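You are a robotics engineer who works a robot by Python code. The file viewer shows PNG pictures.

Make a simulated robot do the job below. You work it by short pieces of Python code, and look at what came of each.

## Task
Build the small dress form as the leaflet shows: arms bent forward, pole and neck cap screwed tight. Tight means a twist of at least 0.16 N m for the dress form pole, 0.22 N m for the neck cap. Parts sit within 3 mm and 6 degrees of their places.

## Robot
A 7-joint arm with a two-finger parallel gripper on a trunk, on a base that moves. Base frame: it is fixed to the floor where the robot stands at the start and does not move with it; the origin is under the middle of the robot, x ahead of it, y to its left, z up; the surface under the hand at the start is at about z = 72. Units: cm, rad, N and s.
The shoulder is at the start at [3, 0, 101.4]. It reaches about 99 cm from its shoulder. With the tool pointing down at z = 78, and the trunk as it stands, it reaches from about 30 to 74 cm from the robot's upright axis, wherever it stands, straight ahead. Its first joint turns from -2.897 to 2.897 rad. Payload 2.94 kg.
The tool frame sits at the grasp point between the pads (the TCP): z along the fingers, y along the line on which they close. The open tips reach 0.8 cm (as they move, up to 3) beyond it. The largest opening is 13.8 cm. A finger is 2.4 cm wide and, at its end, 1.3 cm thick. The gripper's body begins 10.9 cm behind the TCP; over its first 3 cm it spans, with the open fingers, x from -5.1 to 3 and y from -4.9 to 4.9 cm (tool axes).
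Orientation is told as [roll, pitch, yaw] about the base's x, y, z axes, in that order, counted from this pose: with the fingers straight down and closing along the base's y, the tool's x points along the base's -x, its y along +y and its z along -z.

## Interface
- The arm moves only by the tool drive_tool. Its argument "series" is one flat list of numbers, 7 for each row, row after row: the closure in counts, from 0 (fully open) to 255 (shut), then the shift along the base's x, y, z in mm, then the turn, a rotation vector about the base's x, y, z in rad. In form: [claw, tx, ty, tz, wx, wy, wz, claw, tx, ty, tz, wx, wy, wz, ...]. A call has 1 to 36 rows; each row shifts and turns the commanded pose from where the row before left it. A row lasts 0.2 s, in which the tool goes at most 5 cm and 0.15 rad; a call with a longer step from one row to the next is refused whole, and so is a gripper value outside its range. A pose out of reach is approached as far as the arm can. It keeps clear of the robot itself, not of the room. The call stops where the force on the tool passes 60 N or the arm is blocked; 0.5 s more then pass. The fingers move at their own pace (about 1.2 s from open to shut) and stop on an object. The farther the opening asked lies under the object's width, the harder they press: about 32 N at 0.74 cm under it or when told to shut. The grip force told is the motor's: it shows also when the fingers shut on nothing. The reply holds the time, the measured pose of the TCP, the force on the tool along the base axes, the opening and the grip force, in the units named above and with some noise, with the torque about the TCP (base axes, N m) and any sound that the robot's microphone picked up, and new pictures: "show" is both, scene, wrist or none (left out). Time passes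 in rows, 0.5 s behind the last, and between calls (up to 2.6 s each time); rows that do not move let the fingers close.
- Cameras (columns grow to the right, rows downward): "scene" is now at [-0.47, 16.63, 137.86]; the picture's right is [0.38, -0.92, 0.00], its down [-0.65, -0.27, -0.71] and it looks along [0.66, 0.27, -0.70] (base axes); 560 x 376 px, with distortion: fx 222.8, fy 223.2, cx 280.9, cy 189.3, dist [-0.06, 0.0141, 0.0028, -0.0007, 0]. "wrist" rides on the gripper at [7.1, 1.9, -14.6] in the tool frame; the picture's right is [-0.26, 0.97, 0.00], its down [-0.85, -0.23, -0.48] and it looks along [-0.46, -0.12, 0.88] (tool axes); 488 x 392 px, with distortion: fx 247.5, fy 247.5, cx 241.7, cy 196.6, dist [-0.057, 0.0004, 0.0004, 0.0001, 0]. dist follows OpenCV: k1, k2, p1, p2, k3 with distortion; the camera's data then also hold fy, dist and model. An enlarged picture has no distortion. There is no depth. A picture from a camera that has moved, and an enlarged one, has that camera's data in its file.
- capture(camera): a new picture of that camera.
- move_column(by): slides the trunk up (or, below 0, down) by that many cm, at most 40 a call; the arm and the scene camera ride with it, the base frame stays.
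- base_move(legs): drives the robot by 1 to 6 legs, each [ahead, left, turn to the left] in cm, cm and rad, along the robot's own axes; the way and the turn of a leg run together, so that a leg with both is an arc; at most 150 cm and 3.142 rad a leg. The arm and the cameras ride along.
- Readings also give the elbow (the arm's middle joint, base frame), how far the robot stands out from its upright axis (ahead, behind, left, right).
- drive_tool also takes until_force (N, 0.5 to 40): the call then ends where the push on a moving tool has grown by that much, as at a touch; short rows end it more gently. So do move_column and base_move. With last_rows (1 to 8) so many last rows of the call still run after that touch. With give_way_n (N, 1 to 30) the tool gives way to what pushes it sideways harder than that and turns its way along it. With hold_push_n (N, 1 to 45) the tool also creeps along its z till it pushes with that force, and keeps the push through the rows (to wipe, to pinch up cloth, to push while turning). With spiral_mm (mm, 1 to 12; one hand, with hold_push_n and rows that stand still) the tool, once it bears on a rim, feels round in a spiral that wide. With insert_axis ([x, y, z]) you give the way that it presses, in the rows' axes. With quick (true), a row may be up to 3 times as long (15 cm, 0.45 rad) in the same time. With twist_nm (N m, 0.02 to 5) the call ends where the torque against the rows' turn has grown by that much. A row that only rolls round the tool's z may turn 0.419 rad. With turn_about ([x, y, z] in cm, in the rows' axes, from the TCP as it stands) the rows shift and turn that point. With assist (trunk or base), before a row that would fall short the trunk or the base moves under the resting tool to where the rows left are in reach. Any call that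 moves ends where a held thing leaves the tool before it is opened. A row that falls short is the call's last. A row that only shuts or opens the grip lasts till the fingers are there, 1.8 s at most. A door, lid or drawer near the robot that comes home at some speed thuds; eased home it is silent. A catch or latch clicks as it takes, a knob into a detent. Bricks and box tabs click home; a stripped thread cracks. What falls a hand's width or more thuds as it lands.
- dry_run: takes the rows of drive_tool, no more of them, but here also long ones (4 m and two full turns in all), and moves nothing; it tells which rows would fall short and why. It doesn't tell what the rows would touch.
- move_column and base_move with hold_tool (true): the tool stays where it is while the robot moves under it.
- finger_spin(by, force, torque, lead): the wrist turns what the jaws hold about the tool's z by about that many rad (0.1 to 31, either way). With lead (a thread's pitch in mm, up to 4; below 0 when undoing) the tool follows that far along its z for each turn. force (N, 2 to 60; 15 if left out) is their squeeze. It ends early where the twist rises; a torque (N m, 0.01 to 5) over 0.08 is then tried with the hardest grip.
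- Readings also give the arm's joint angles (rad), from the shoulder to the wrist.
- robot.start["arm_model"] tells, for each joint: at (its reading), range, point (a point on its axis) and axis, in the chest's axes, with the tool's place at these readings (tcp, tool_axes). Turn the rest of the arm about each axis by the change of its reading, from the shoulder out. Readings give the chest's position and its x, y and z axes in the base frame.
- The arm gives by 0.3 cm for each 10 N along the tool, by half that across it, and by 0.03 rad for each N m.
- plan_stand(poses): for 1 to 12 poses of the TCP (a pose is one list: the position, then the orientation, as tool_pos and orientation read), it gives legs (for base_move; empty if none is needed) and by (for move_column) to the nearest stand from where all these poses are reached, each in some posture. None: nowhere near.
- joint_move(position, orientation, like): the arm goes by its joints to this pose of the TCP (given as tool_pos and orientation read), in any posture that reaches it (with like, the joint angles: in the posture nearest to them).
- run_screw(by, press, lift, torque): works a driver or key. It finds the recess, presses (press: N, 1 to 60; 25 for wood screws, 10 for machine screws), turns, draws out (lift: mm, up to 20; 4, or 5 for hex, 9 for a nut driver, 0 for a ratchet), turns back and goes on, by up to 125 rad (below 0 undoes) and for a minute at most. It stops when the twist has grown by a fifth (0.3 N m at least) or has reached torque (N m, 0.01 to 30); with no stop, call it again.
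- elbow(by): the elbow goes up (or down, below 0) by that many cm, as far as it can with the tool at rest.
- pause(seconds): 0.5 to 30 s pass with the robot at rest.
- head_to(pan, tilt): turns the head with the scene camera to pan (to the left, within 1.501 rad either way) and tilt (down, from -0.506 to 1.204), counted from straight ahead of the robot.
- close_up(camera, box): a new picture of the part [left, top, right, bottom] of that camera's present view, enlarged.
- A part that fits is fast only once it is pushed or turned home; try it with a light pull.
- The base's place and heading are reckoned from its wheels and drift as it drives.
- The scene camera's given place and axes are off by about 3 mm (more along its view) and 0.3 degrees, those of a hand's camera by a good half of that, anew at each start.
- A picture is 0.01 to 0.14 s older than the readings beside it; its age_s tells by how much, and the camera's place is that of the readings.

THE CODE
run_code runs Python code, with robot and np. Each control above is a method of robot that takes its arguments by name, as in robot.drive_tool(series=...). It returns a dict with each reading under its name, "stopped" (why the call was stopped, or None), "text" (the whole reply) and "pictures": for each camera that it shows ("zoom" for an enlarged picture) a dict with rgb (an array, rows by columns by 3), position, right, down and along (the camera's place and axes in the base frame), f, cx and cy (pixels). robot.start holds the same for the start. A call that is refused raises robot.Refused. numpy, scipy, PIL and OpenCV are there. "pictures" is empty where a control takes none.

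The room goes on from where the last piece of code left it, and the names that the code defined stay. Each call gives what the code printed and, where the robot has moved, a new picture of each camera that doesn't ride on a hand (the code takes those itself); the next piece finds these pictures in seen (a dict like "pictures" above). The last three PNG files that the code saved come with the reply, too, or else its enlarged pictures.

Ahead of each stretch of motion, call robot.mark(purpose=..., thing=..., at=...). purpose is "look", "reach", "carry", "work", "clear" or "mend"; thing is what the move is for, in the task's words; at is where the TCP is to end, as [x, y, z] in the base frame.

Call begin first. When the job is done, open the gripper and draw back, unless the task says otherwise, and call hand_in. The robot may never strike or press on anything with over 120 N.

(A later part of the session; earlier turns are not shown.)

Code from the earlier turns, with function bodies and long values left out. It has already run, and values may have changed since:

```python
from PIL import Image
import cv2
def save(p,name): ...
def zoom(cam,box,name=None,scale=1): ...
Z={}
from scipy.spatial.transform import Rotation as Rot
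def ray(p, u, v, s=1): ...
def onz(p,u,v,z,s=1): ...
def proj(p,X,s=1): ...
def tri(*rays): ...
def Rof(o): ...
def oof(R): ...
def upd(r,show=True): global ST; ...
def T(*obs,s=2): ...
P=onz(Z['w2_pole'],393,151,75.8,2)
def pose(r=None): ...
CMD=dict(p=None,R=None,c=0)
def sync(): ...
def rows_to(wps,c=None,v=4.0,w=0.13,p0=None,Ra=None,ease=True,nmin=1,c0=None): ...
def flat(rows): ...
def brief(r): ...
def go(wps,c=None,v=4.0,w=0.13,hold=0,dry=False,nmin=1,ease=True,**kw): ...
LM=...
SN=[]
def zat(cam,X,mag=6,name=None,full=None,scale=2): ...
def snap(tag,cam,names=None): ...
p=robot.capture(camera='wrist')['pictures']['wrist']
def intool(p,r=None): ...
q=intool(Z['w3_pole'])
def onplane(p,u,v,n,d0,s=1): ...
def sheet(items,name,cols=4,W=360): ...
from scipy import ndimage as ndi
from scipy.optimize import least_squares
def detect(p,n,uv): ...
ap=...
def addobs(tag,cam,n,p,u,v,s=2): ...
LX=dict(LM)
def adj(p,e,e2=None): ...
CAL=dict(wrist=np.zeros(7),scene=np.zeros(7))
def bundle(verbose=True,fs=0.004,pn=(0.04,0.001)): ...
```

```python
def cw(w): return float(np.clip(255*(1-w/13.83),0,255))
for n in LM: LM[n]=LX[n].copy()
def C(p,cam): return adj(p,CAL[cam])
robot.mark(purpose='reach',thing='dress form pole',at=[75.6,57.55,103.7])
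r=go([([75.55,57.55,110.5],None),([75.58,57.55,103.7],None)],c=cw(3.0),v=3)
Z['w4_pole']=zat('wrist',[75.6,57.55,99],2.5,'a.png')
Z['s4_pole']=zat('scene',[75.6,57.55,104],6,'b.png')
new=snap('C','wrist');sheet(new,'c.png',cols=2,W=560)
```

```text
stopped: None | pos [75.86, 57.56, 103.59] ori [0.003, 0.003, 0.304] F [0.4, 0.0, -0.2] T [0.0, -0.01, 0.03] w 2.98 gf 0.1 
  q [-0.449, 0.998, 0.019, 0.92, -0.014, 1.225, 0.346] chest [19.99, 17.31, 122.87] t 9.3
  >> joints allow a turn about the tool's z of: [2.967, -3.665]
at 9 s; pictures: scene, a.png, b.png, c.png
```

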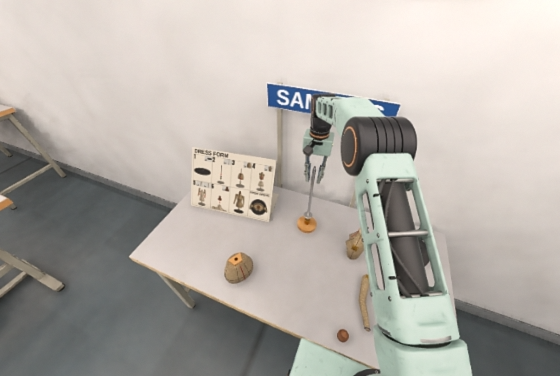

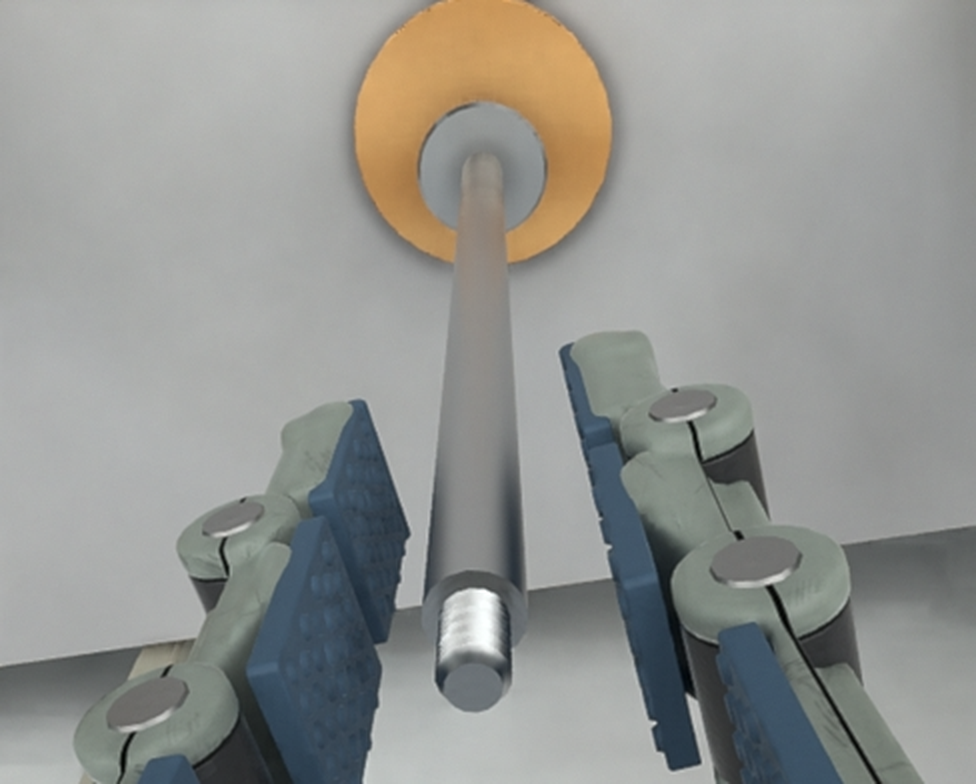

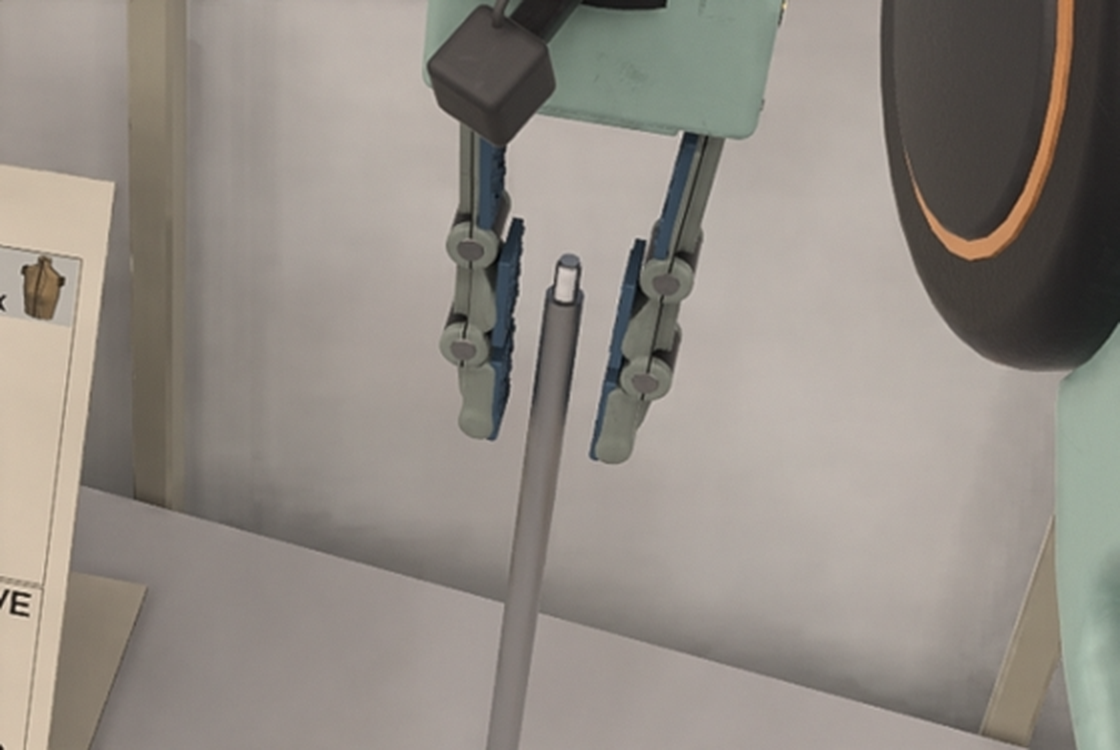

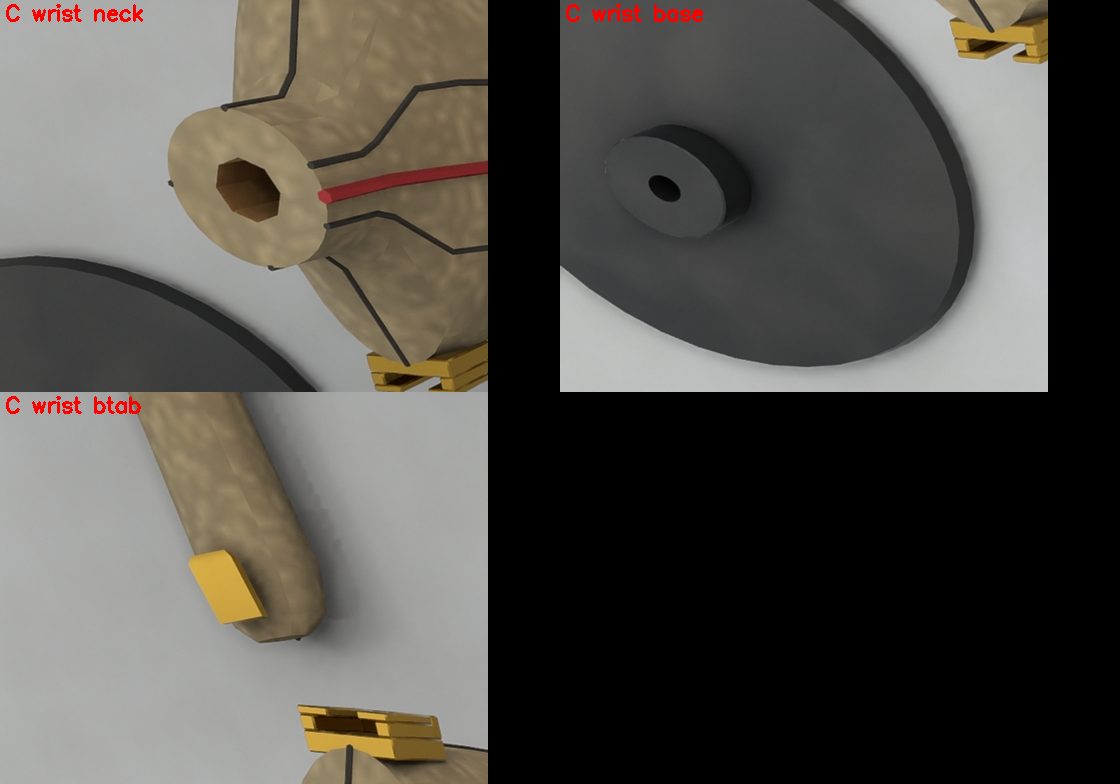

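```python
for s in new:
    s['uv']=detect(s['p'],s['n'],proj(C(s['p'],'wrist'),LX[s['n']]))
addobs('C','wrist','pdisc',Z['w4_pole'],482.5,171.5);addobs('C','wrist','psh',Z['w4_pole'],475,621);addobs('C','wrist','ptop',Z['w4_pole'],473,688);addobs('B','wrist','ptop',Z['w3_pole'],498,621);addobs('B','scene','ptop',Z['s3_pole'],557,403)
LX['ptop']=LX['psh']+[0,0,1.4]
bundle()
az=np.radians(15.15);tl=np.arccos(0.8793)
CM=np.stack([[-np.sin(az),np.cos(az),0],[-np.cos(tl)*np.cos(az),-np.cos(tl)*np.sin(az),-np.sin(tl)],[-np.sin(tl)*np.cos(az),-np.sin(tl)*np.sin(az),np.cos(tl)]],1)
CP=np.array([7.1,1.92,-14.6])
def toolpose(p=None):
    p=p or robot.capture(camera='wrist')['pictures']['wrist']
    Cw=np.stack([p['right'],p['down'],p['along']],1);R=Rot.from_matrix(Cw@CM.T).as_matrix()
    return p['position']-R@CP,R
def intool(p,cam='wrist',tp=None):
    t,R=tp or toolpose(p if cam=='wrist' else None);p=C(p,cam);q=dict(p)
    q['position']=R.T@(p['position']-t)
    for k in('right','down','along'): q[k]=R.T@p[k]
    return q
for k in ('w_arms','w1','w2','w3','w4_pole'):
    t,R=toolpose(Z[k]);print(k,t,oof(R))
for i in range(3):
    t,R=toolpose();print(t,oof(R))
print([R.T@(LX[n]-t) for n in ('pdisc','psh','ptop')])
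q=intool(Z['w4_pole'])
for uv,y in [((364,402),-1.49),((410,535),-1.49)]: print(onplane(q,*uv,[0,1,0],y,2))
print(onplane(q,364,402,[0,0,1],2.9,2),onplane(q,410,535,[0,0,1],2.9,2),onplane(q,559,349,[0,0,1],2.9,2))
for uv in [(233,517),(682,404),(146,702),(756,559)]: print(onplane(q,*uv,[1,0,0],1.3,2))
print(robot.capture(camera='wrist')['text'])
```

```text
base [88.72  13.064 75.114] +- [0.256 0.244 0.282]
btab [65.019 25.052 75.298] +- [0.222 0.208 0.253]
cap [41.856 25.15  76.422] +- [0.235 0.209 0.299]
gtab [65.321  8.691 75.325] +- [0.246 0.235 0.28 ]
hips [40.243 68.763 83.547] +- [0.187 0.179 0.271]
neck [74.223 33.457 88.142] +- [0.205 0.194 0.239]
pdisc [75.465 57.459 80.255] +- [0.205 0.178 0.278]
psh [ 75.514  57.492 106.696] +- [0.188 0.163 0.238]
ptop [ 75.462  57.488 108.129] +- [0.193 0.163 0.247]
cost 25.22103668804072 nobs 55
wrist [ 0.049  0.054 -0.005] [-0.066 -1.252  0.913  0.126] sd [0.155 0.15  0.224 0.002 0.002 0.002 0.003]
scene [ 0.035  0.16  -0.09 ] [-6.491  0.649  0.074 -0.806]
base [ 0.106  0.098 -0.005]
w_arms [34.885 25.757 98.14 ] [ 0.001 -0.    -0.   ]
w1 [ 34.815  25.724 119.552] [ 0.001 -0.    -0.001]
w2 [ 49.43   48.908 119.653] [0.002 0.001 0.186]
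w3 [ 74.453  57.384 113.907] [0.001 0.003 0.304]
w4_pole [ 75.756  57.6   103.669] [0.003 0.005 0.304]
[ 75.756  57.6   103.669] [0.003 0.005 0.304]
[ 75.756  57.6   103.669] [0.003 0.005 0.304]
[ 75.756  57.6   103.669] [0.003 0.005 0.304]
[array([ 0.201, -0.114, 23.415]), array([ 0.279, -0.023, -3.026]), array([ 0.337, -0.006, -4.459])]
[ 1.4   -1.49   2.058]
[-0.886 -1.49   2.105]
[ 1.115 -1.664  2.9  ] [-1.263 -1.654  2.9  ] [1.15  1.424 2.9  ]
[ 1.3   -3.013 -0.735]
[ 1.3    2.815 -0.726]
[ 1.3   -3.117 -4.797]
[ 1.3    2.936 -4.779]
taken
at 9 s; pictures: none, as the robot has not moved
```

```python
FP=Z['w4_pole']
def fing_res(e):
    t,R=toolpose(FP);p=adj(FP,e);q=dict(p);q['position']=R.T@(p['position']-t)
    for k in('right','down','along'): q[k]=R.T@p[k]
    a,b=onplane(q,364,402,[0,0,1],2.9,2),onplane(q,410,535,[0,0,1],2.9,2)
    h=[onplane(q,*uv,[1,0,0],1.3,2) for uv in [(233,517),(682,404),(146,702),(756,559)]]
    return np.array([(a[0]+b[0])/2/0.04,(h[0][1]+h[1][1])/2/0.02,(h[2][1]+h[3][1])/2/0.02])
import inspect
def bundle(verbose=True,fs=0.002,pn=(0.03,0.0008)):
    obs=[s for s in SN if s['uv'] is not None];names=sorted({s['n'] for s in obs});views=sorted({(s['tag'],s['cam']) for s in obs})
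    sig=np.r_[[.17,.17,.25],[.003]*3,fs,[.3,.3,.45],[.0052]*3,fs,[.4,.4,.008],([pn[0]]*3+[pn[1]]*3)*len(views)]
    n0=len(sig)
    def res(x,det=False):
        e=x[:n0]*sig;out=[]
        for s in obs:
            X=x[n0+3*names.index(s['n']):][:3]
            if s['tag'] in ('0','1'): X=Rot.from_rotvec([0,0,e[16]]).apply(X-[10,8,0])+[10+e[14],8+e[15],0]
            k=17+6*views.index((s['tag'],s['cam']))
            q=adj(s['p'],e[0:7] if s['cam']=='wrist' else e[7:14],e[k:k+6])
            out.append((proj(q,X)-s['uv'])/s.get('sd',0.8))
        if det: return out
        return np.r_[np.ravel(out),x[:n0],fing_res(e[:7])]
    sol=least_squares(res,np.r_[np.zeros(n0),np.ravel([LX[n] for n in names])],method='lm',xtol=1e-5,ftol=1e-5);x=sol.x;e=x[:n0]*sig
    cov=np.linalg.pinv(sol.jac.T@sol.jac);sd=np.sqrt(np.diag(cov))
    CAL['wrist'],CAL['scene']=e[:7],e[7:14]
    for i,n in enumerate(names):
        LX[n]=x[n0+3*i:][:3];print(n,LX[n],'+-',sd[n0+3*i:][:3])
    print('cost',2*sol.cost,'nobs',2*len(obs)-3*len(names));print('wrist',e[:3],e[3:7]*1000,'sd',sd[:7]*sig[:7]);print('scene',e[7:10],e[10:14]*1000);print('base',e[14:17])
    if verbose:
        for s,r_ in zip(obs,res(x,True)):
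            if np.abs(r_).max()>1.5: print(s['tag'],s['cam'],s['n'],r_)
bundle()
def sync(): CMD['p'],CMD['R']=toolpose()
sync();t,R=toolpose()
print([R.T@(LX[n]-t) for n in ('pdisc','psh','ptop')])
G=np.r_[(LX['psh'][:2]+LX['ptop'][:2])/2,103.67]
robot.mark(purpose='reach',thing='dress form pole',at=list(G))
r=go([(G,Rof([0,0,0.304]))],c=cw(2.0),nmin=2)
t,R=toolpose();print(t,oof(R),[R.T@(LX[n]-t) for n in ('pdisc','psh','ptop')])
```

```text
base [88.606 13.161 75.047] +- [0.166 0.121 0.257]
btab [64.911 25.156 75.246] +- [0.132 0.093 0.234]
cap [41.773 25.257 76.349] +- [0.155 0.116 0.282]
gtab [65.208  8.797 75.267] +- [0.158 0.125 0.259]
hips [40.161 68.87  83.509] +- [0.105 0.088 0.259]
neck [74.127 33.55  88.08 ] +- [0.117 0.072 0.224]
pdisc [75.373 57.557 80.199] +- [0.12 0.06 0.26]
psh [ 75.444  57.583 106.633] +- [0.111 0.031 0.224]
ptop [ 75.393  57.579 108.066] +- [0.119 0.03  0.233]
cost 30.630968553082 nobs 55
wrist [ 0.143 -0.023  0.01 ] [ 0.547 -1.233  1.342 -0.011] sd [0.025 0.05  0.215 0.002 0.001 0.002 0.002]
scene [-0.073  0.182 -0.098] [-6.768  0.514  0.651 -0.327]
base [ 0.139  0.114 -0.005]
[array([ 0.259,  0.006, 23.472]), array([ 0.318,  0.085, -2.962]), array([ 0.375,  0.101, -4.395])]
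stopped: None | pos [75.48, 57.65, 103.72] ori [-0.006, -0.007, 0.303] F [0.0, 0.0, -0.5] T [-0.02, -0.03, 0.01] w 2.01 gf 0.0 
  q [-0.457, 0.979, 0.014, 0.958, -0.019, 1.199, 0.354] chest [19.97, 17.32, 122.87] t 10.0
  >> joints allow a turn about the tool's z of: [2.967, -3.665]
[ 75.32   57.721 103.676] [-0.005 -0.009  0.303] [array([ 0.217, -0.056, 23.477]), array([-0.104, -0.183, -2.955]), array([-0.068, -0.178, -4.388])]
at 10 s; pictures: scene
```

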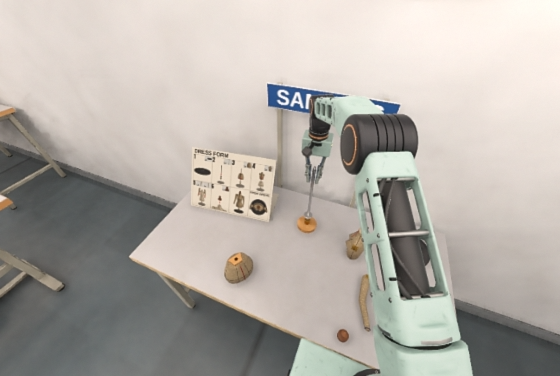

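```python
def grip(c,n=1,**kw):
    r=upd(robot.drive_tool(series=flat([[c,0,0,0,0,0,0]]*n),**kw),False);CMD['c']=c;brief(r);return r
r=grip(255,2)
t,R=toolpose();print(t,oof(R))
robot.mark(purpose='carry',thing='dress form pole',at=[88.6,13.2,106])
r=go([(CMD['p']+[0,0,5.5],None)],v=1.5,hold=3)
t,R=toolpose();print(t,oof(R))
Z['s5_pole']=zat('scene',[75.4,57.55,80],6,'a.png')
Z['w5_pole']=zat('wrist',t+[0,0,-5],2.5,'b.png')
```

```text
stopped: None | pos [75.41, 57.78, 103.55] ori [-0.006, -0.007, 0.303] F [0.1, -1.0, 0.8] T [0.01, 0.02, -0.01] w 1.24 gf 30.9 
  q [-0.459, 0.979, 0.014, 0.958, -0.021, 1.199, 0.356] chest [20.0, 17.32, 122.87] t 11.0
  >> mean force: [-0.2, 0.0, -0.19]
  >> joints allow a turn about the tool's z of: [2.967, -3.665]
[ 75.371  57.796 103.501] [-0.006 -0.007  0.305]
stopped: None | pos [75.33, 57.65, 109.18] ori [-0.006, -0.007, 0.303] F [-0.6, 0.1, -2.8] T [0.0, -0.01, 0.0] w 1.24 gf 31.8 
  q [-0.461, 0.93, 0.014, 0.894, -0.019, 1.312, 0.356] chest [20.02, 17.33, 122.87] t 12.9
  >> mean force: [-0.3, -0.01, -2.21]
  >> joints allow a turn about the tool's z of: [2.967, -3.665]
[ 75.344  57.832 109.068] [-0.005 -0.007  0.302]
at 13 s; pictures: scene, a.png, b.png
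```

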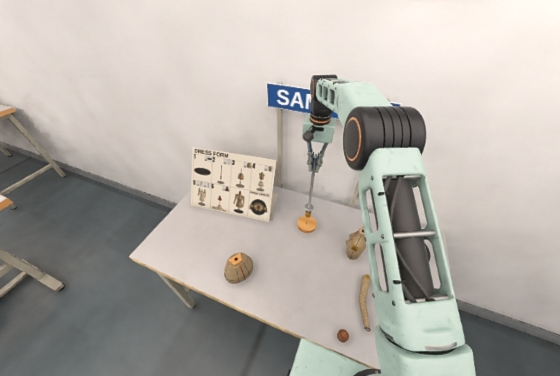

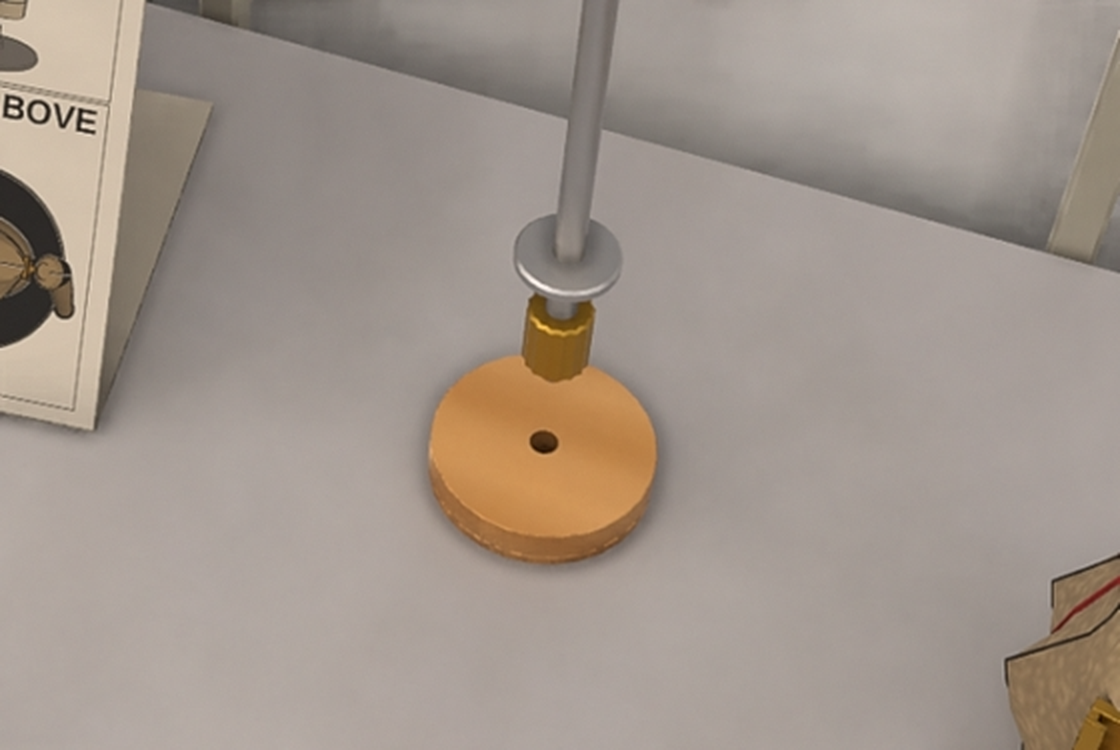

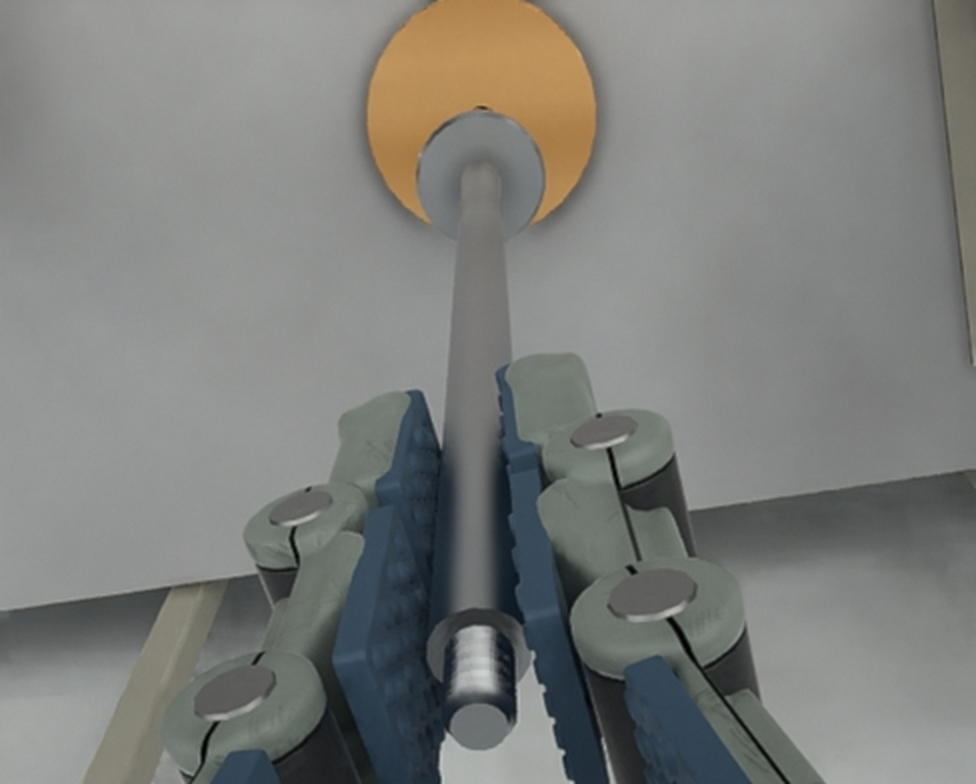

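```python
q=intool(Z['w5_pole'])
pd_=onplane(q,481,178,[0,0,1],23.3,2);ps_=onplane(q,479,656,[0,0,1],-3.12,2);pt_=onplane(q,478,726,[0,0,1],-4.56,2)
print(pd_,ps_,pt_)
print('holder hole',tri(ray(C(Z['s5_pole'],'scene'),544,442,2),(LX['pdisc'],np.array([0,0,1.]))))
ax=(pd_-ps_)/np.linalg.norm(pd_-ps_);tip=pd_+ax*7.7;print(tip)
Rb=Rof([0,0,1.5]);tgt=LX['base']+[0,0,1.5]-Rb@tip;print(tgt)
wp=[([80.5,51,109],Rof([0,0,0.5])),([84.5,43,108.8],Rof([0,0,0.72])),([87,34,108.5],Rof([0,0,0.95])),([88.3,23,108.2],Rof([0,0,1.25])),(tgt,Rb)]
CMD['R']=Rof([0,0,0.304])
go(wp,dry=True)
```

```text
[ 0.3    0.017 23.3  ] [ 0.006  0.039 -3.12 ] [ 0.083  0.059 -4.56 ]
holder hole (array([75.371, 57.561, 74.138]), [0.004, 0.004])
[ 0.386  0.011 31.   ]
[ 88.644  13.545 107.546]
14 every row is in reach
at 13 s; pictures: scene
```

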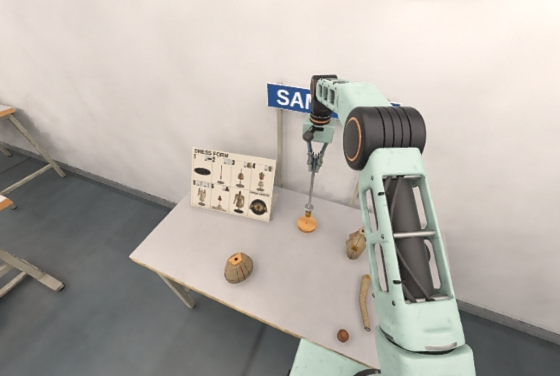

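```python
sync()
robot.mark(purpose='carry',thing='dress form pole',at=list(tgt))
r=go(wp,v=3.5,hold=1)
t,R=toolpose();print(t,oof(R),t+R@tip)
Z['s6']=zat('scene',LX['base']+[0,0,3],6,'a.png')
Z['w6']=zat('wrist',LX['base'],3.5,'b.png')
new=snap('D','wrist',['neck','btab','gtab','cap']);sheet(new,'c.png',cols=2,W=560)
```

```text
stopped: None | pos [88.72, 13.31, 107.67] ori [0.007, 0.005, 1.501] F [0.2, -0.4, -1.0] T [0.0, -0.01, 0.01] w 1.24 gf 32.1 
  q [0.339, 0.97, 0.209, 0.871, -0.182, 1.321, -1.487] chest [20.01, 17.31, 122.87] t 16.9
  >> joints allow a turn about the tool's z of: [4.887, -1.745]
[ 88.803  13.419 107.702] [0.007 0.007 1.5  ] [88.549 12.847 76.706]
at 17 s; pictures: scene, a.png, b.png, c.png
```

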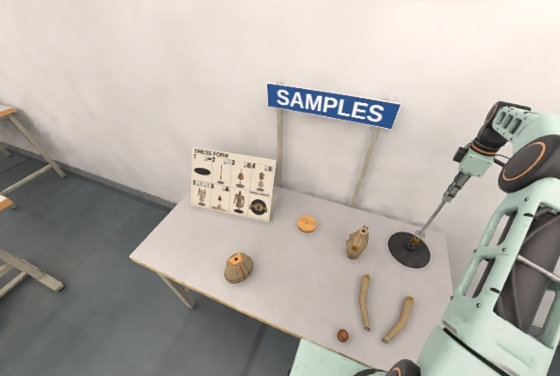

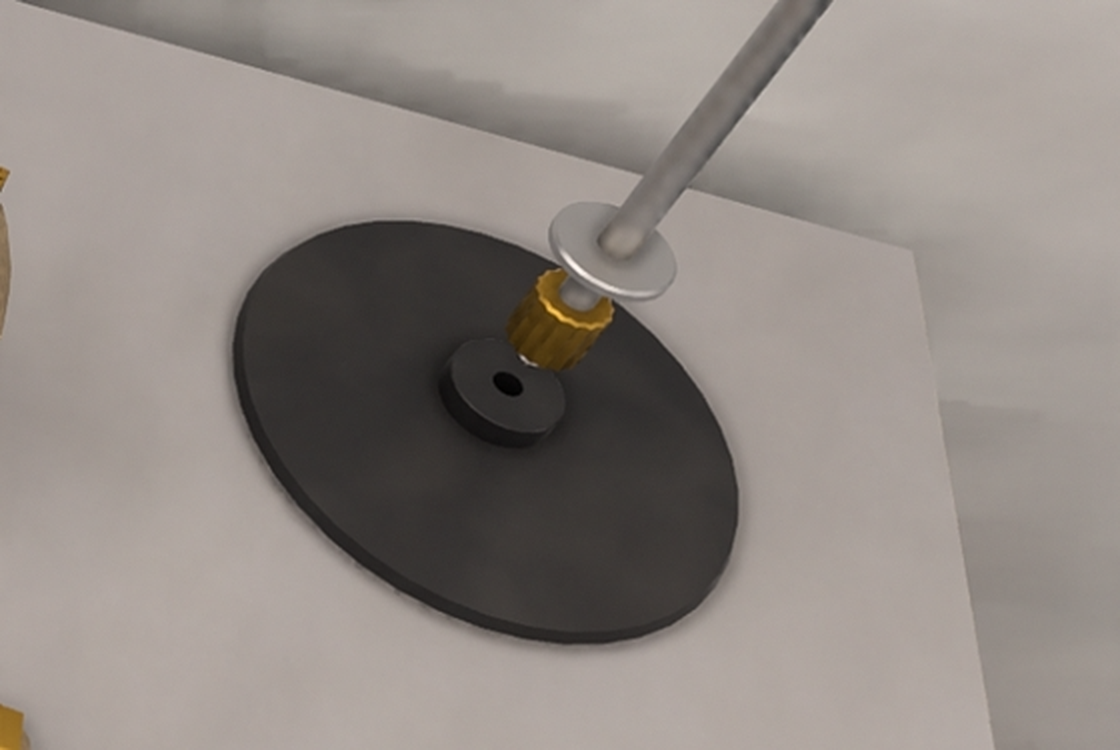

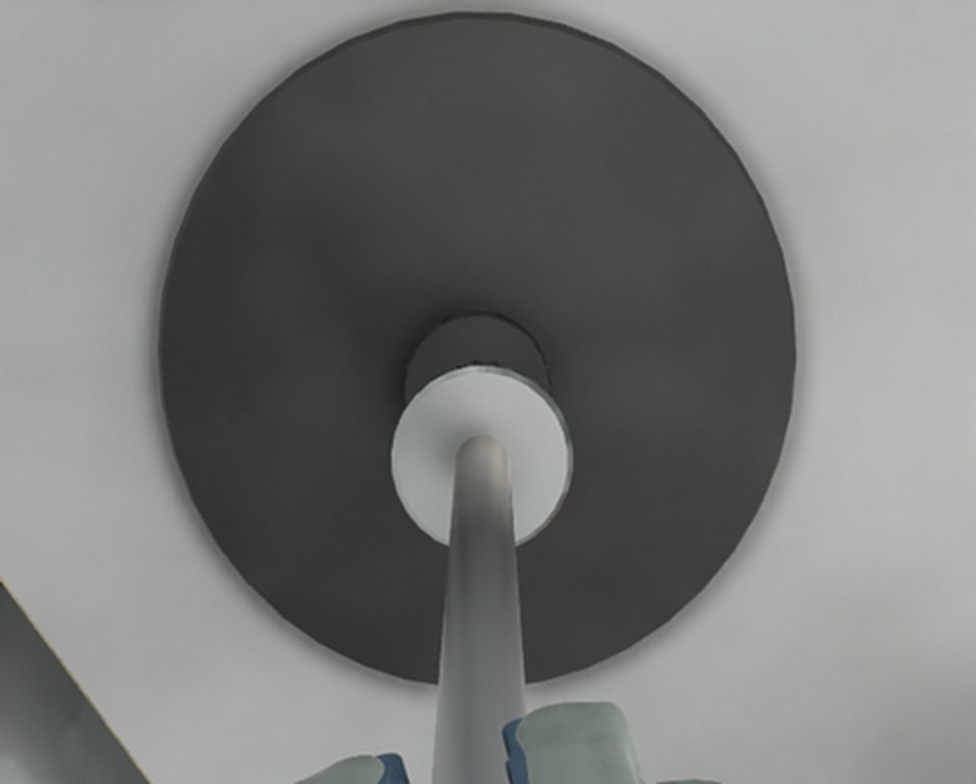

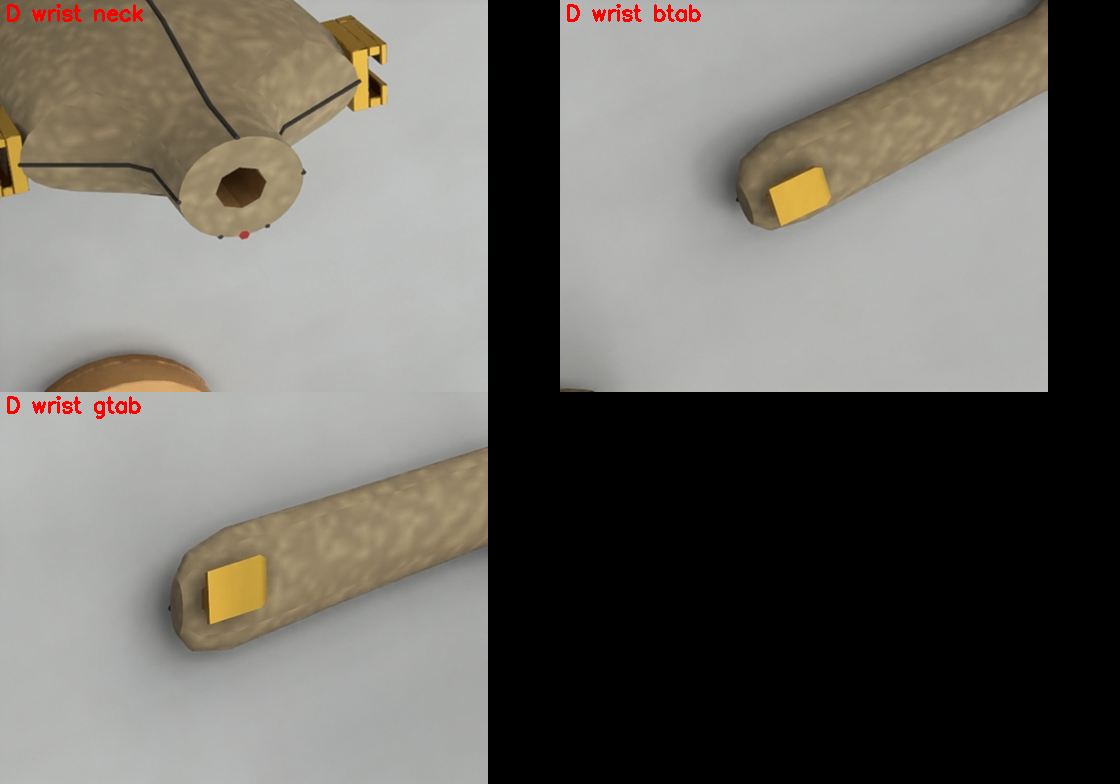

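```python
for s in new:
    s['uv']=detect(s['p'],s['n'],proj(C(s['p'],'wrist'),LX[s['n']]))
    if s['n']!='neck': s['sd']=1.5
def fitcircle(p,c0,r0,z,sign,win=6,angs=None,ch=None):
    g=ndi.gaussian_filter(p['rgb'].astype(float).mean(2) if ch is None else ch,0.7);pts=[]
    cc=proj(p,[c0[0],c0[1],z])
    for a in (np.linspace(0,2*np.pi,90,endpoint=False) if angs is None else angs):
        e=proj(p,[c0[0]+r0*np.cos(a),c0[1]+r0*np.sin(a),z]);d=(e-cc)/np.linalg.norm(e-cc)
        ts=np.arange(-win,win+.01,0.1);uv=e+ts[:,None]*d
        if uv.min()<1 or uv[:,0].max()>g.shape[1]-2 or uv[:,1].max()>g.shape[0]-2: continue
        v=ndi.map_coordinates(g,[uv[:,1],uv[:,0]],order=3,prefilter=False);dv=np.gradient(v)*10
        dv=np.abs(dv) if sign==0 else sign*dv
        k=np.argmax(dv)
        if dv[k]>3: pts.append(onz(p,*uv[k],z)[:2])
    pts=np.array(pts)
    s=least_squares(lambda x:np.linalg.norm(pts-x[:2],axis=1)-x[2],[c0[0],c0[1],r0],loss='cauchy',f_scale=0.03)
    return s.x,len(pts),np.median(np.abs(s.fun))
pw=C(Z['w6'],'wrist')
cb=fitcircle(pw,LX['base'],8.9,73.1,1,win=10);print(cb)
SN.append(dict(tag='D',cam='wrist',n='base',p=Z['w6'],uv=proj(pw,[*cb[0][:2],75.05])))
bundle()
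pw=C(Z['w6'],'wrist');psn=C(Z['s6'],'scene')
cb=fitcircle(pw,LX['base'],8.9,LX['base'][2]-1.9,1,win=10);print(cb)
dc=t+R@pd_;print('disc pred',dc,'meas',onz(pw,481,460,dc[2],2),'scene',onz(psn,614,248,dc[2],2),'hole scene',onz(psn,508,384,LX['base'][2],2))
print('axis',R@ax)
```

```text
(array([88.692, 12.82 ,  8.832]), 84, np.float64(0.007193992388748072))
base [88.783 12.989 74.624] +- [0.067 0.073 0.164]
btab [65.01  25.058 74.883] +- [0.076 0.064 0.147]
cap [41.826 25.167 75.974] +- [0.138 0.091 0.229]
gtab [65.318  8.65  74.886] +- [0.087 0.081 0.152]
hips [40.22  68.871 83.158] +- [0.092 0.08  0.184]
neck [74.286 33.439 87.68 ] +- [0.06  0.046 0.147]
pdisc [75.517 57.542 79.789] +- [0.076 0.046 0.184]
psh [ 75.626  57.578 106.287] +- [0.076 0.028 0.17 ]
ptop [ 75.563  57.576 107.749] +- [0.091 0.028 0.189]
cost 42.59487918553424 nobs 63
wrist [ 0.131 -0.015  0.302] [ 1.274 -1.203  1.07  -0.756] sd [0.019 0.047 0.171 0.001 0.001 0.001 0.002]
scene [-0.045  0.24   0.049] [-7.885  1.017  0.591 -0.35 ]
base [ 0.238  0.144 -0.004]
C wrist neck [0.918 1.85 ]
(array([88.742, 12.92 ,  8.858]), 80, np.float64(0.007378363696502355))
disc pred [88.602 12.979 84.405] meas [88.665 13.05  84.405] scene [88.21  13.308 84.405] hole scene [88.84  13.017 74.624]
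axis [-0.007 -0.017 -1.   ]
at 17 s; pictures: none, as the robot has not moved
```

```python
q=intool(Z['w6'])
pd_=onplane(q,481,460,[0,0,1],23.7,2);q=intool(Z['w5_pole']);ps_=onplane(q,479,656,[0,0,1],-2.8,2)
ax=(pd_-ps_)/np.linalg.norm(pd_-ps_);tip=pd_+ax*7.2;print(pd_,ps_,tip)
def align(a,b):
    a=np.array(a,float)/np.linalg.norm(a);b=np.array(b,float)/np.linalg.norm(b);c=np.cross(a,b);s=np.linalg.norm(c)
    return np.eye(3) if s<1e-9 else Rot.from_rotvec(c/s*np.arctan2(s,a@b)).as_matrix()
H=np.array([88.76,12.95,74.62])
sync();t,R=toolpose();print('tip now',t+R@tip)
Rn=align(R@ax,[0,0,-1])@R;tn=H+[0,0,0.6]-Rn@tip
robot.mark(purpose='carry',thing='dress form pole',at=list(tn-[0,0,1]))
r=go([(tn,Rn)],v=0.8)
t,R=toolpose();print(tn,oof(Rn),'|',t,oof(R),'tip',t+R@tip,'axis',R@ax)
Z['s7']=zat('scene',LX['base']+[0,0,3],6,'a.png')
Z['w7']=zat('wrist',LX['base'],3.5,'b.png')
pw=C(Z['w7'],'wrist');print(fitcircle(pw,LX['base'],8.9,LX['base'][2]-1.9,1,win=10))
```

```text
[ 0.153 -0.062 23.7  ] [-0.163 -0.019 -2.8  ] [ 0.239 -0.074 30.899]
tip now [88.644 12.987 76.805]
stopped: None | pos [88.6, 12.93, 105.86] ori [-0.002, -0.014, 1.501] F [0.7, -0.2, -2.2] T [0.01, -0.03, -0.03] w 1.24 gf 31.9 
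  q [0.361, 0.972, 0.216, 0.92, -0.173, 1.262, -1.501] chest [20.01, 17.31, 122.87] t 18.1
  >> joints allow a turn about the tool's z of: [4.887, -1.745]
[ 88.727  12.822 106.12 ] [ 0.002 -0.012  1.5  ] | [ 88.622  13.024 105.868] [-0.001 -0.015  1.498] tip [88.744 13.232 74.969] axis [ 0.003  0.003 -1.   ]
(array([88.613, 13.145,  8.85 ]), 77, np.float64(0.00856445544453166))
at 18 s; pictures: scene, a.png, b.png
```

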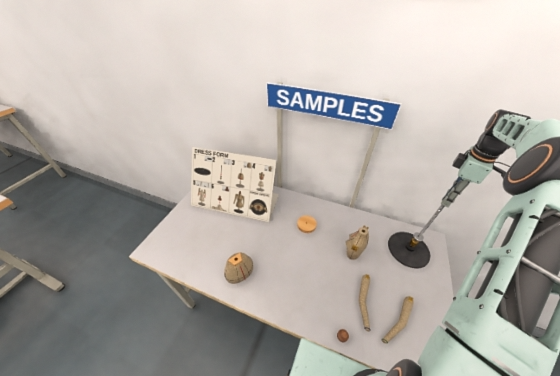

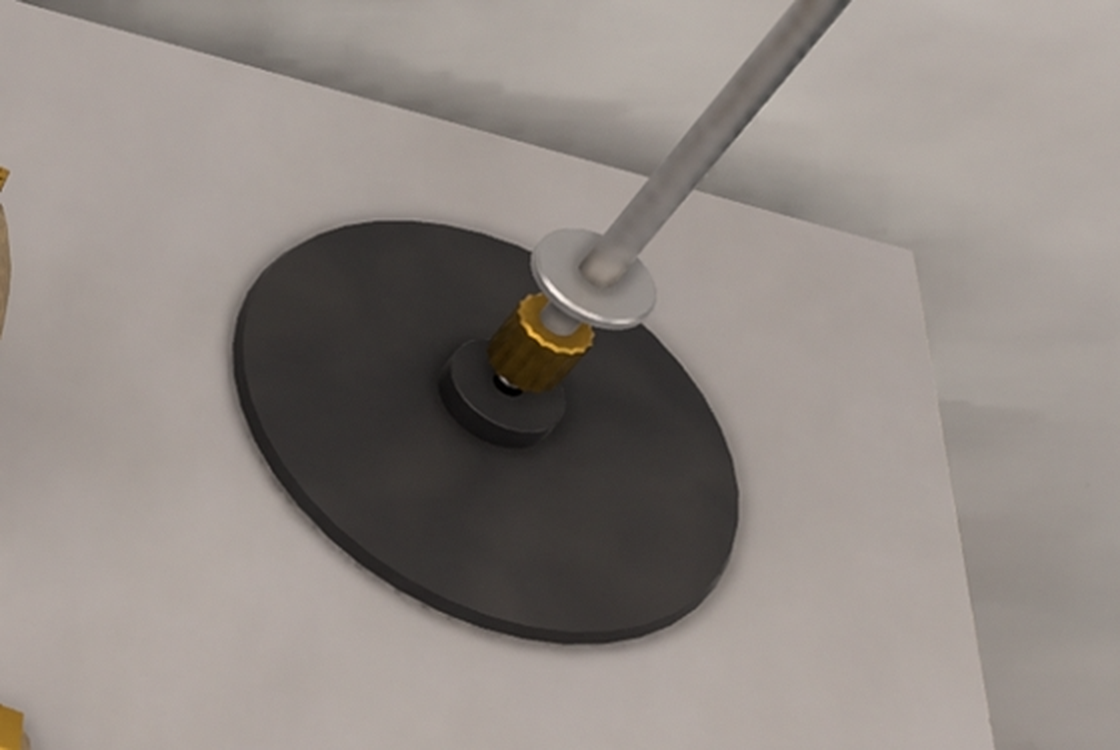

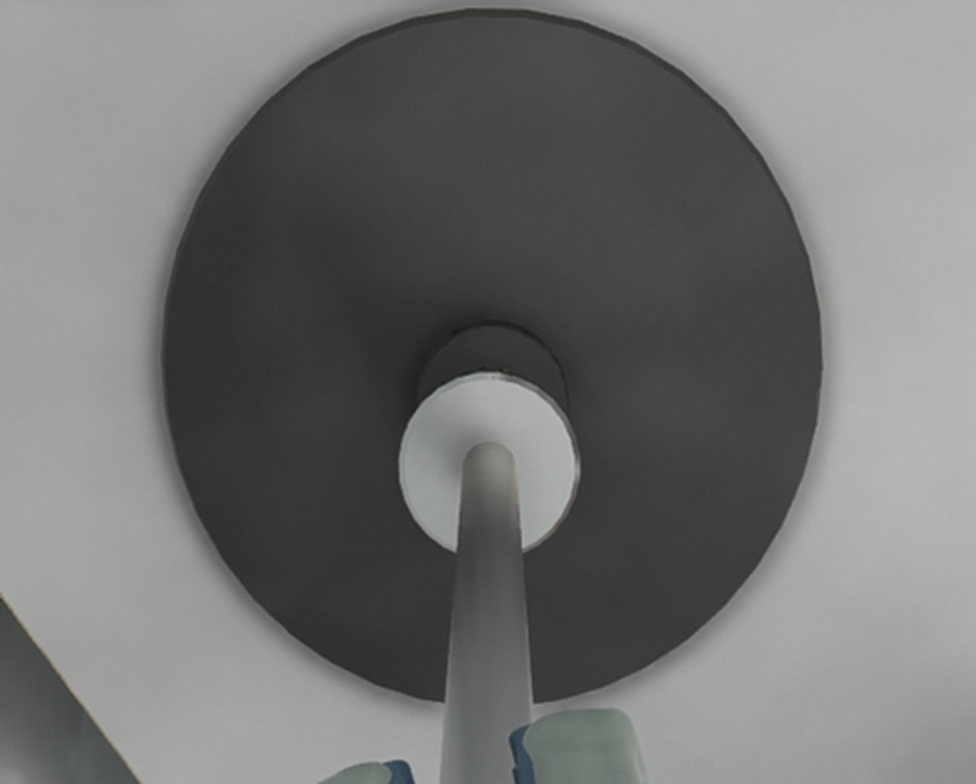

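```python
sync()
r=go([(CMD['p']+[-0.1,-0.07,-0.1],None),(CMD['p']+[-0.1,-0.07,-1.8],None)],v=0.15,ease=False,until_force=3)
t,R=toolpose();print(t,oof(R),'tip',t+R@tip,'axis',R@ax)
Z['s8']=zat('scene',LX['base']+[0,0,2],9,'a.png')
Z['w8']=zat('wrist',LX['base'],3.5,'b.png')
pw=C(Z['w8'],'wrist');print(fitcircle(pw,LX['base'],8.9,LX['base'][2]-1.9,1,win=10))
```

```text
stopped: stopped in row 5: the force on the tool changed by as much as was asked; the commanded pose now lies on the row's line, as far along as the tool got | pos [88.63, 12.69, 105.64] ori [-0.002, -0.014, 1.503] F [0.9, 0.9, -2.7] T [-0.05, -0.02, 0.0] w 1.24 gf 31.5 
  q [0.367, 0.969, 0.216, 0.932, -0.173, 1.253, -1.503] chest [20.01, 17.31, 122.87] t 19.5
  >> joints allow a turn about the tool's z of: [4.887, -1.745]
  >> stopped in row 5: the force on the tool changed by as much as was asked; the commanded pose now lies on the row's line, as far along as the tool got
[ 88.583  12.823 105.723] [-0.002 -0.012  1.5  ] tip [88.742 12.951 74.823] axis [ 0.004  0.    -1.   ]
(array([88.75 , 13.054,  8.857]), 77, np.float64(0.00708532594577882))
at 19 s; pictures: scene, a.png, b.png
```

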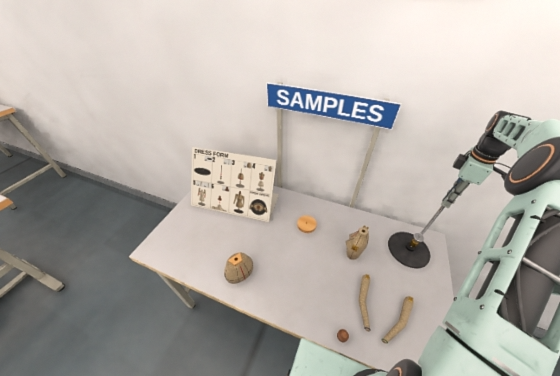

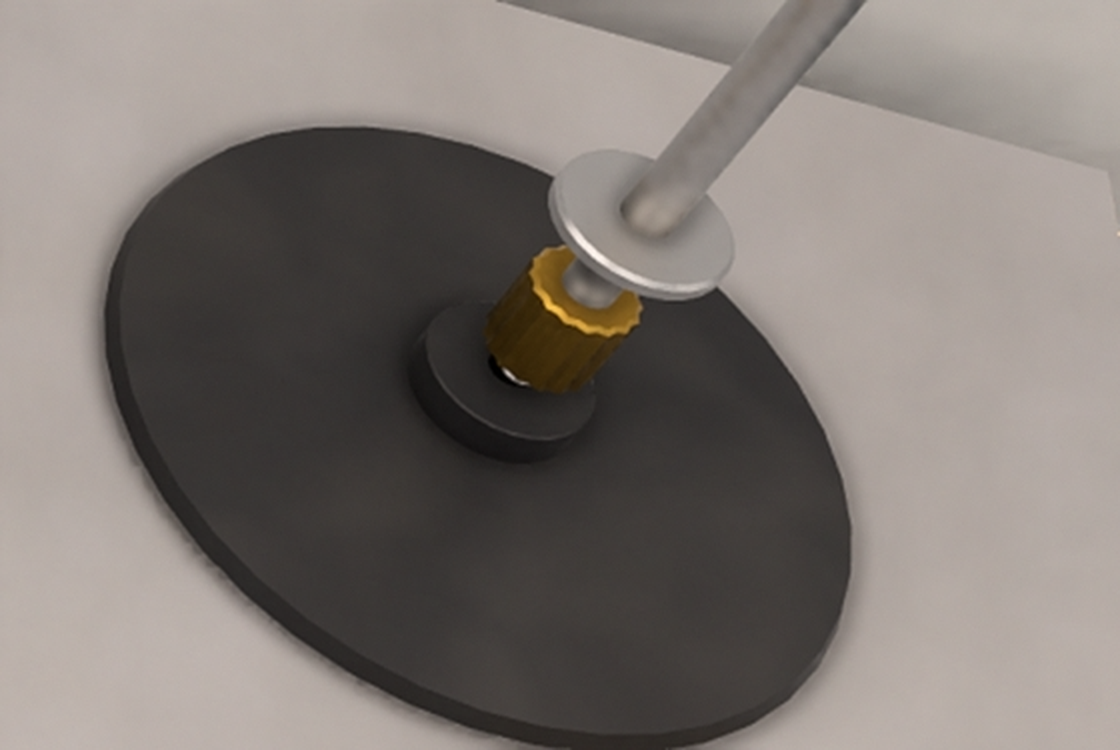

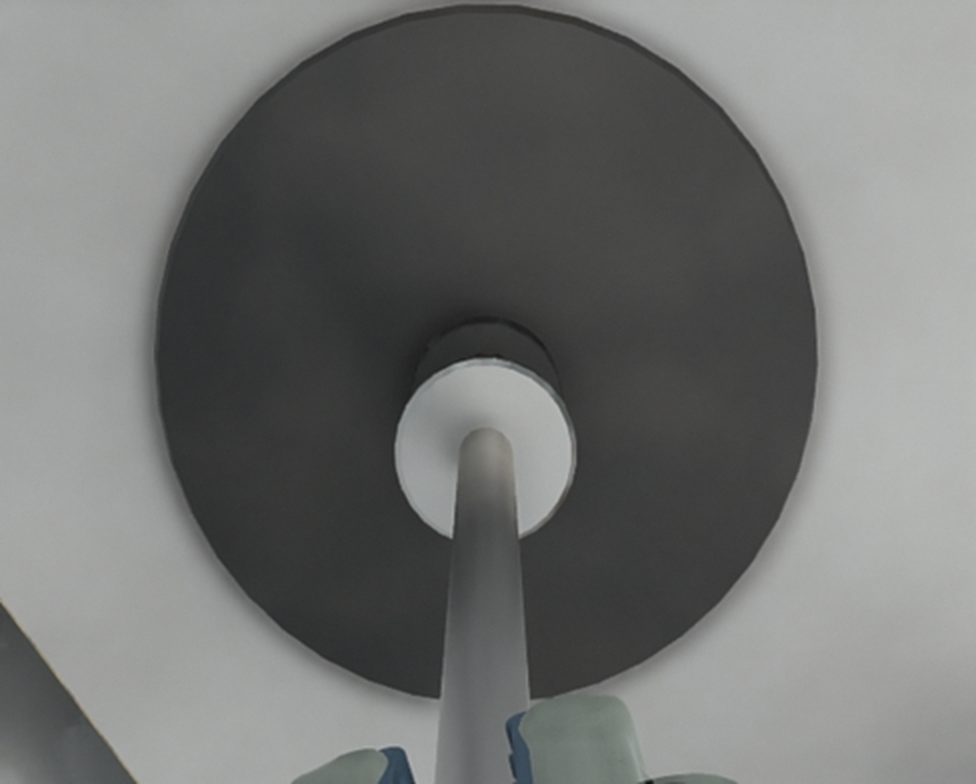

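```python
robot.mark(purpose='work',thing='dress form pole',at=[88.6,12.9,104.8])
r=go([(CMD['p']+[0.02,0.09,0],None)],v=0.15,ease=False)
r=upd(robot.drive_tool(series=flat([[255,0,0,0,0,0,0]]*8),hold_push_n=7,spiral_mm=3),False);brief(r);sync()
t,R=toolpose();print(t,oof(R),'tip',t+R@tip,'axis',R@ax)
Z['s8']=zat('scene',LX['base']+[0,0,2],9,'a.png')
Z['w8']=zat('wrist',LX['base'],3.5,'b.png')
pw=C(Z['w8'],'wrist');print(fitcircle(pw,LX['base'],8.9,LX['base'][2]-1.9,1,win=10))
```

```text
stopped: None | pos [88.45, 12.85, 105.73] ori [-0.003, -0.014, 1.503] F [0.0, 0.2, -2.6] T [0.0, -0.03, 0.02] w 1.24 gf 31.2 
  q [0.363, 0.965, 0.216, 0.941, -0.173, 1.248, -1.499] chest [20.01, 17.32, 122.87] t 19.9
  >> joints allow a turn about the tool's z of: [4.887, -1.745]
stopped: stopped in row 8: it sank and bears again, or is held from two sides; the commanded pose is now the measured one | pos [88.66, 12.98, 105.13] ori [-0.005, -0.021, 1.486] F [0.2, 0.0, -0.6] T [-0.03, -0.04, -0.01] w 1.04 gf 31.9 
  q [0.365, 0.976, 0.216, 0.937, -0.166, 1.237, -1.489] chest [19.99, 17.31, 122.86] t 32.0
  >> mean force: [0.13, 0.25, 4.32]
  >> joints allow a turn about the tool's z of: [4.887, -1.745]
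  >> the tool went since the first touch: [0.19, 0.14, -0.54]
  >> stopped in row 8: it sank and bears again, or is held from two sides; the commanded pose is now the measured one
[ 88.688  13.115 105.291] [-0.005 -0.021  1.485] tip [88.952 13.499 74.394] axis [ 0.007  0.008 -1.   ]
(array([88.701, 13.078,  8.876]), 76, np.float64(0.007582192019666145))
at 32 s; pictures: scene, a.png, b.png
```

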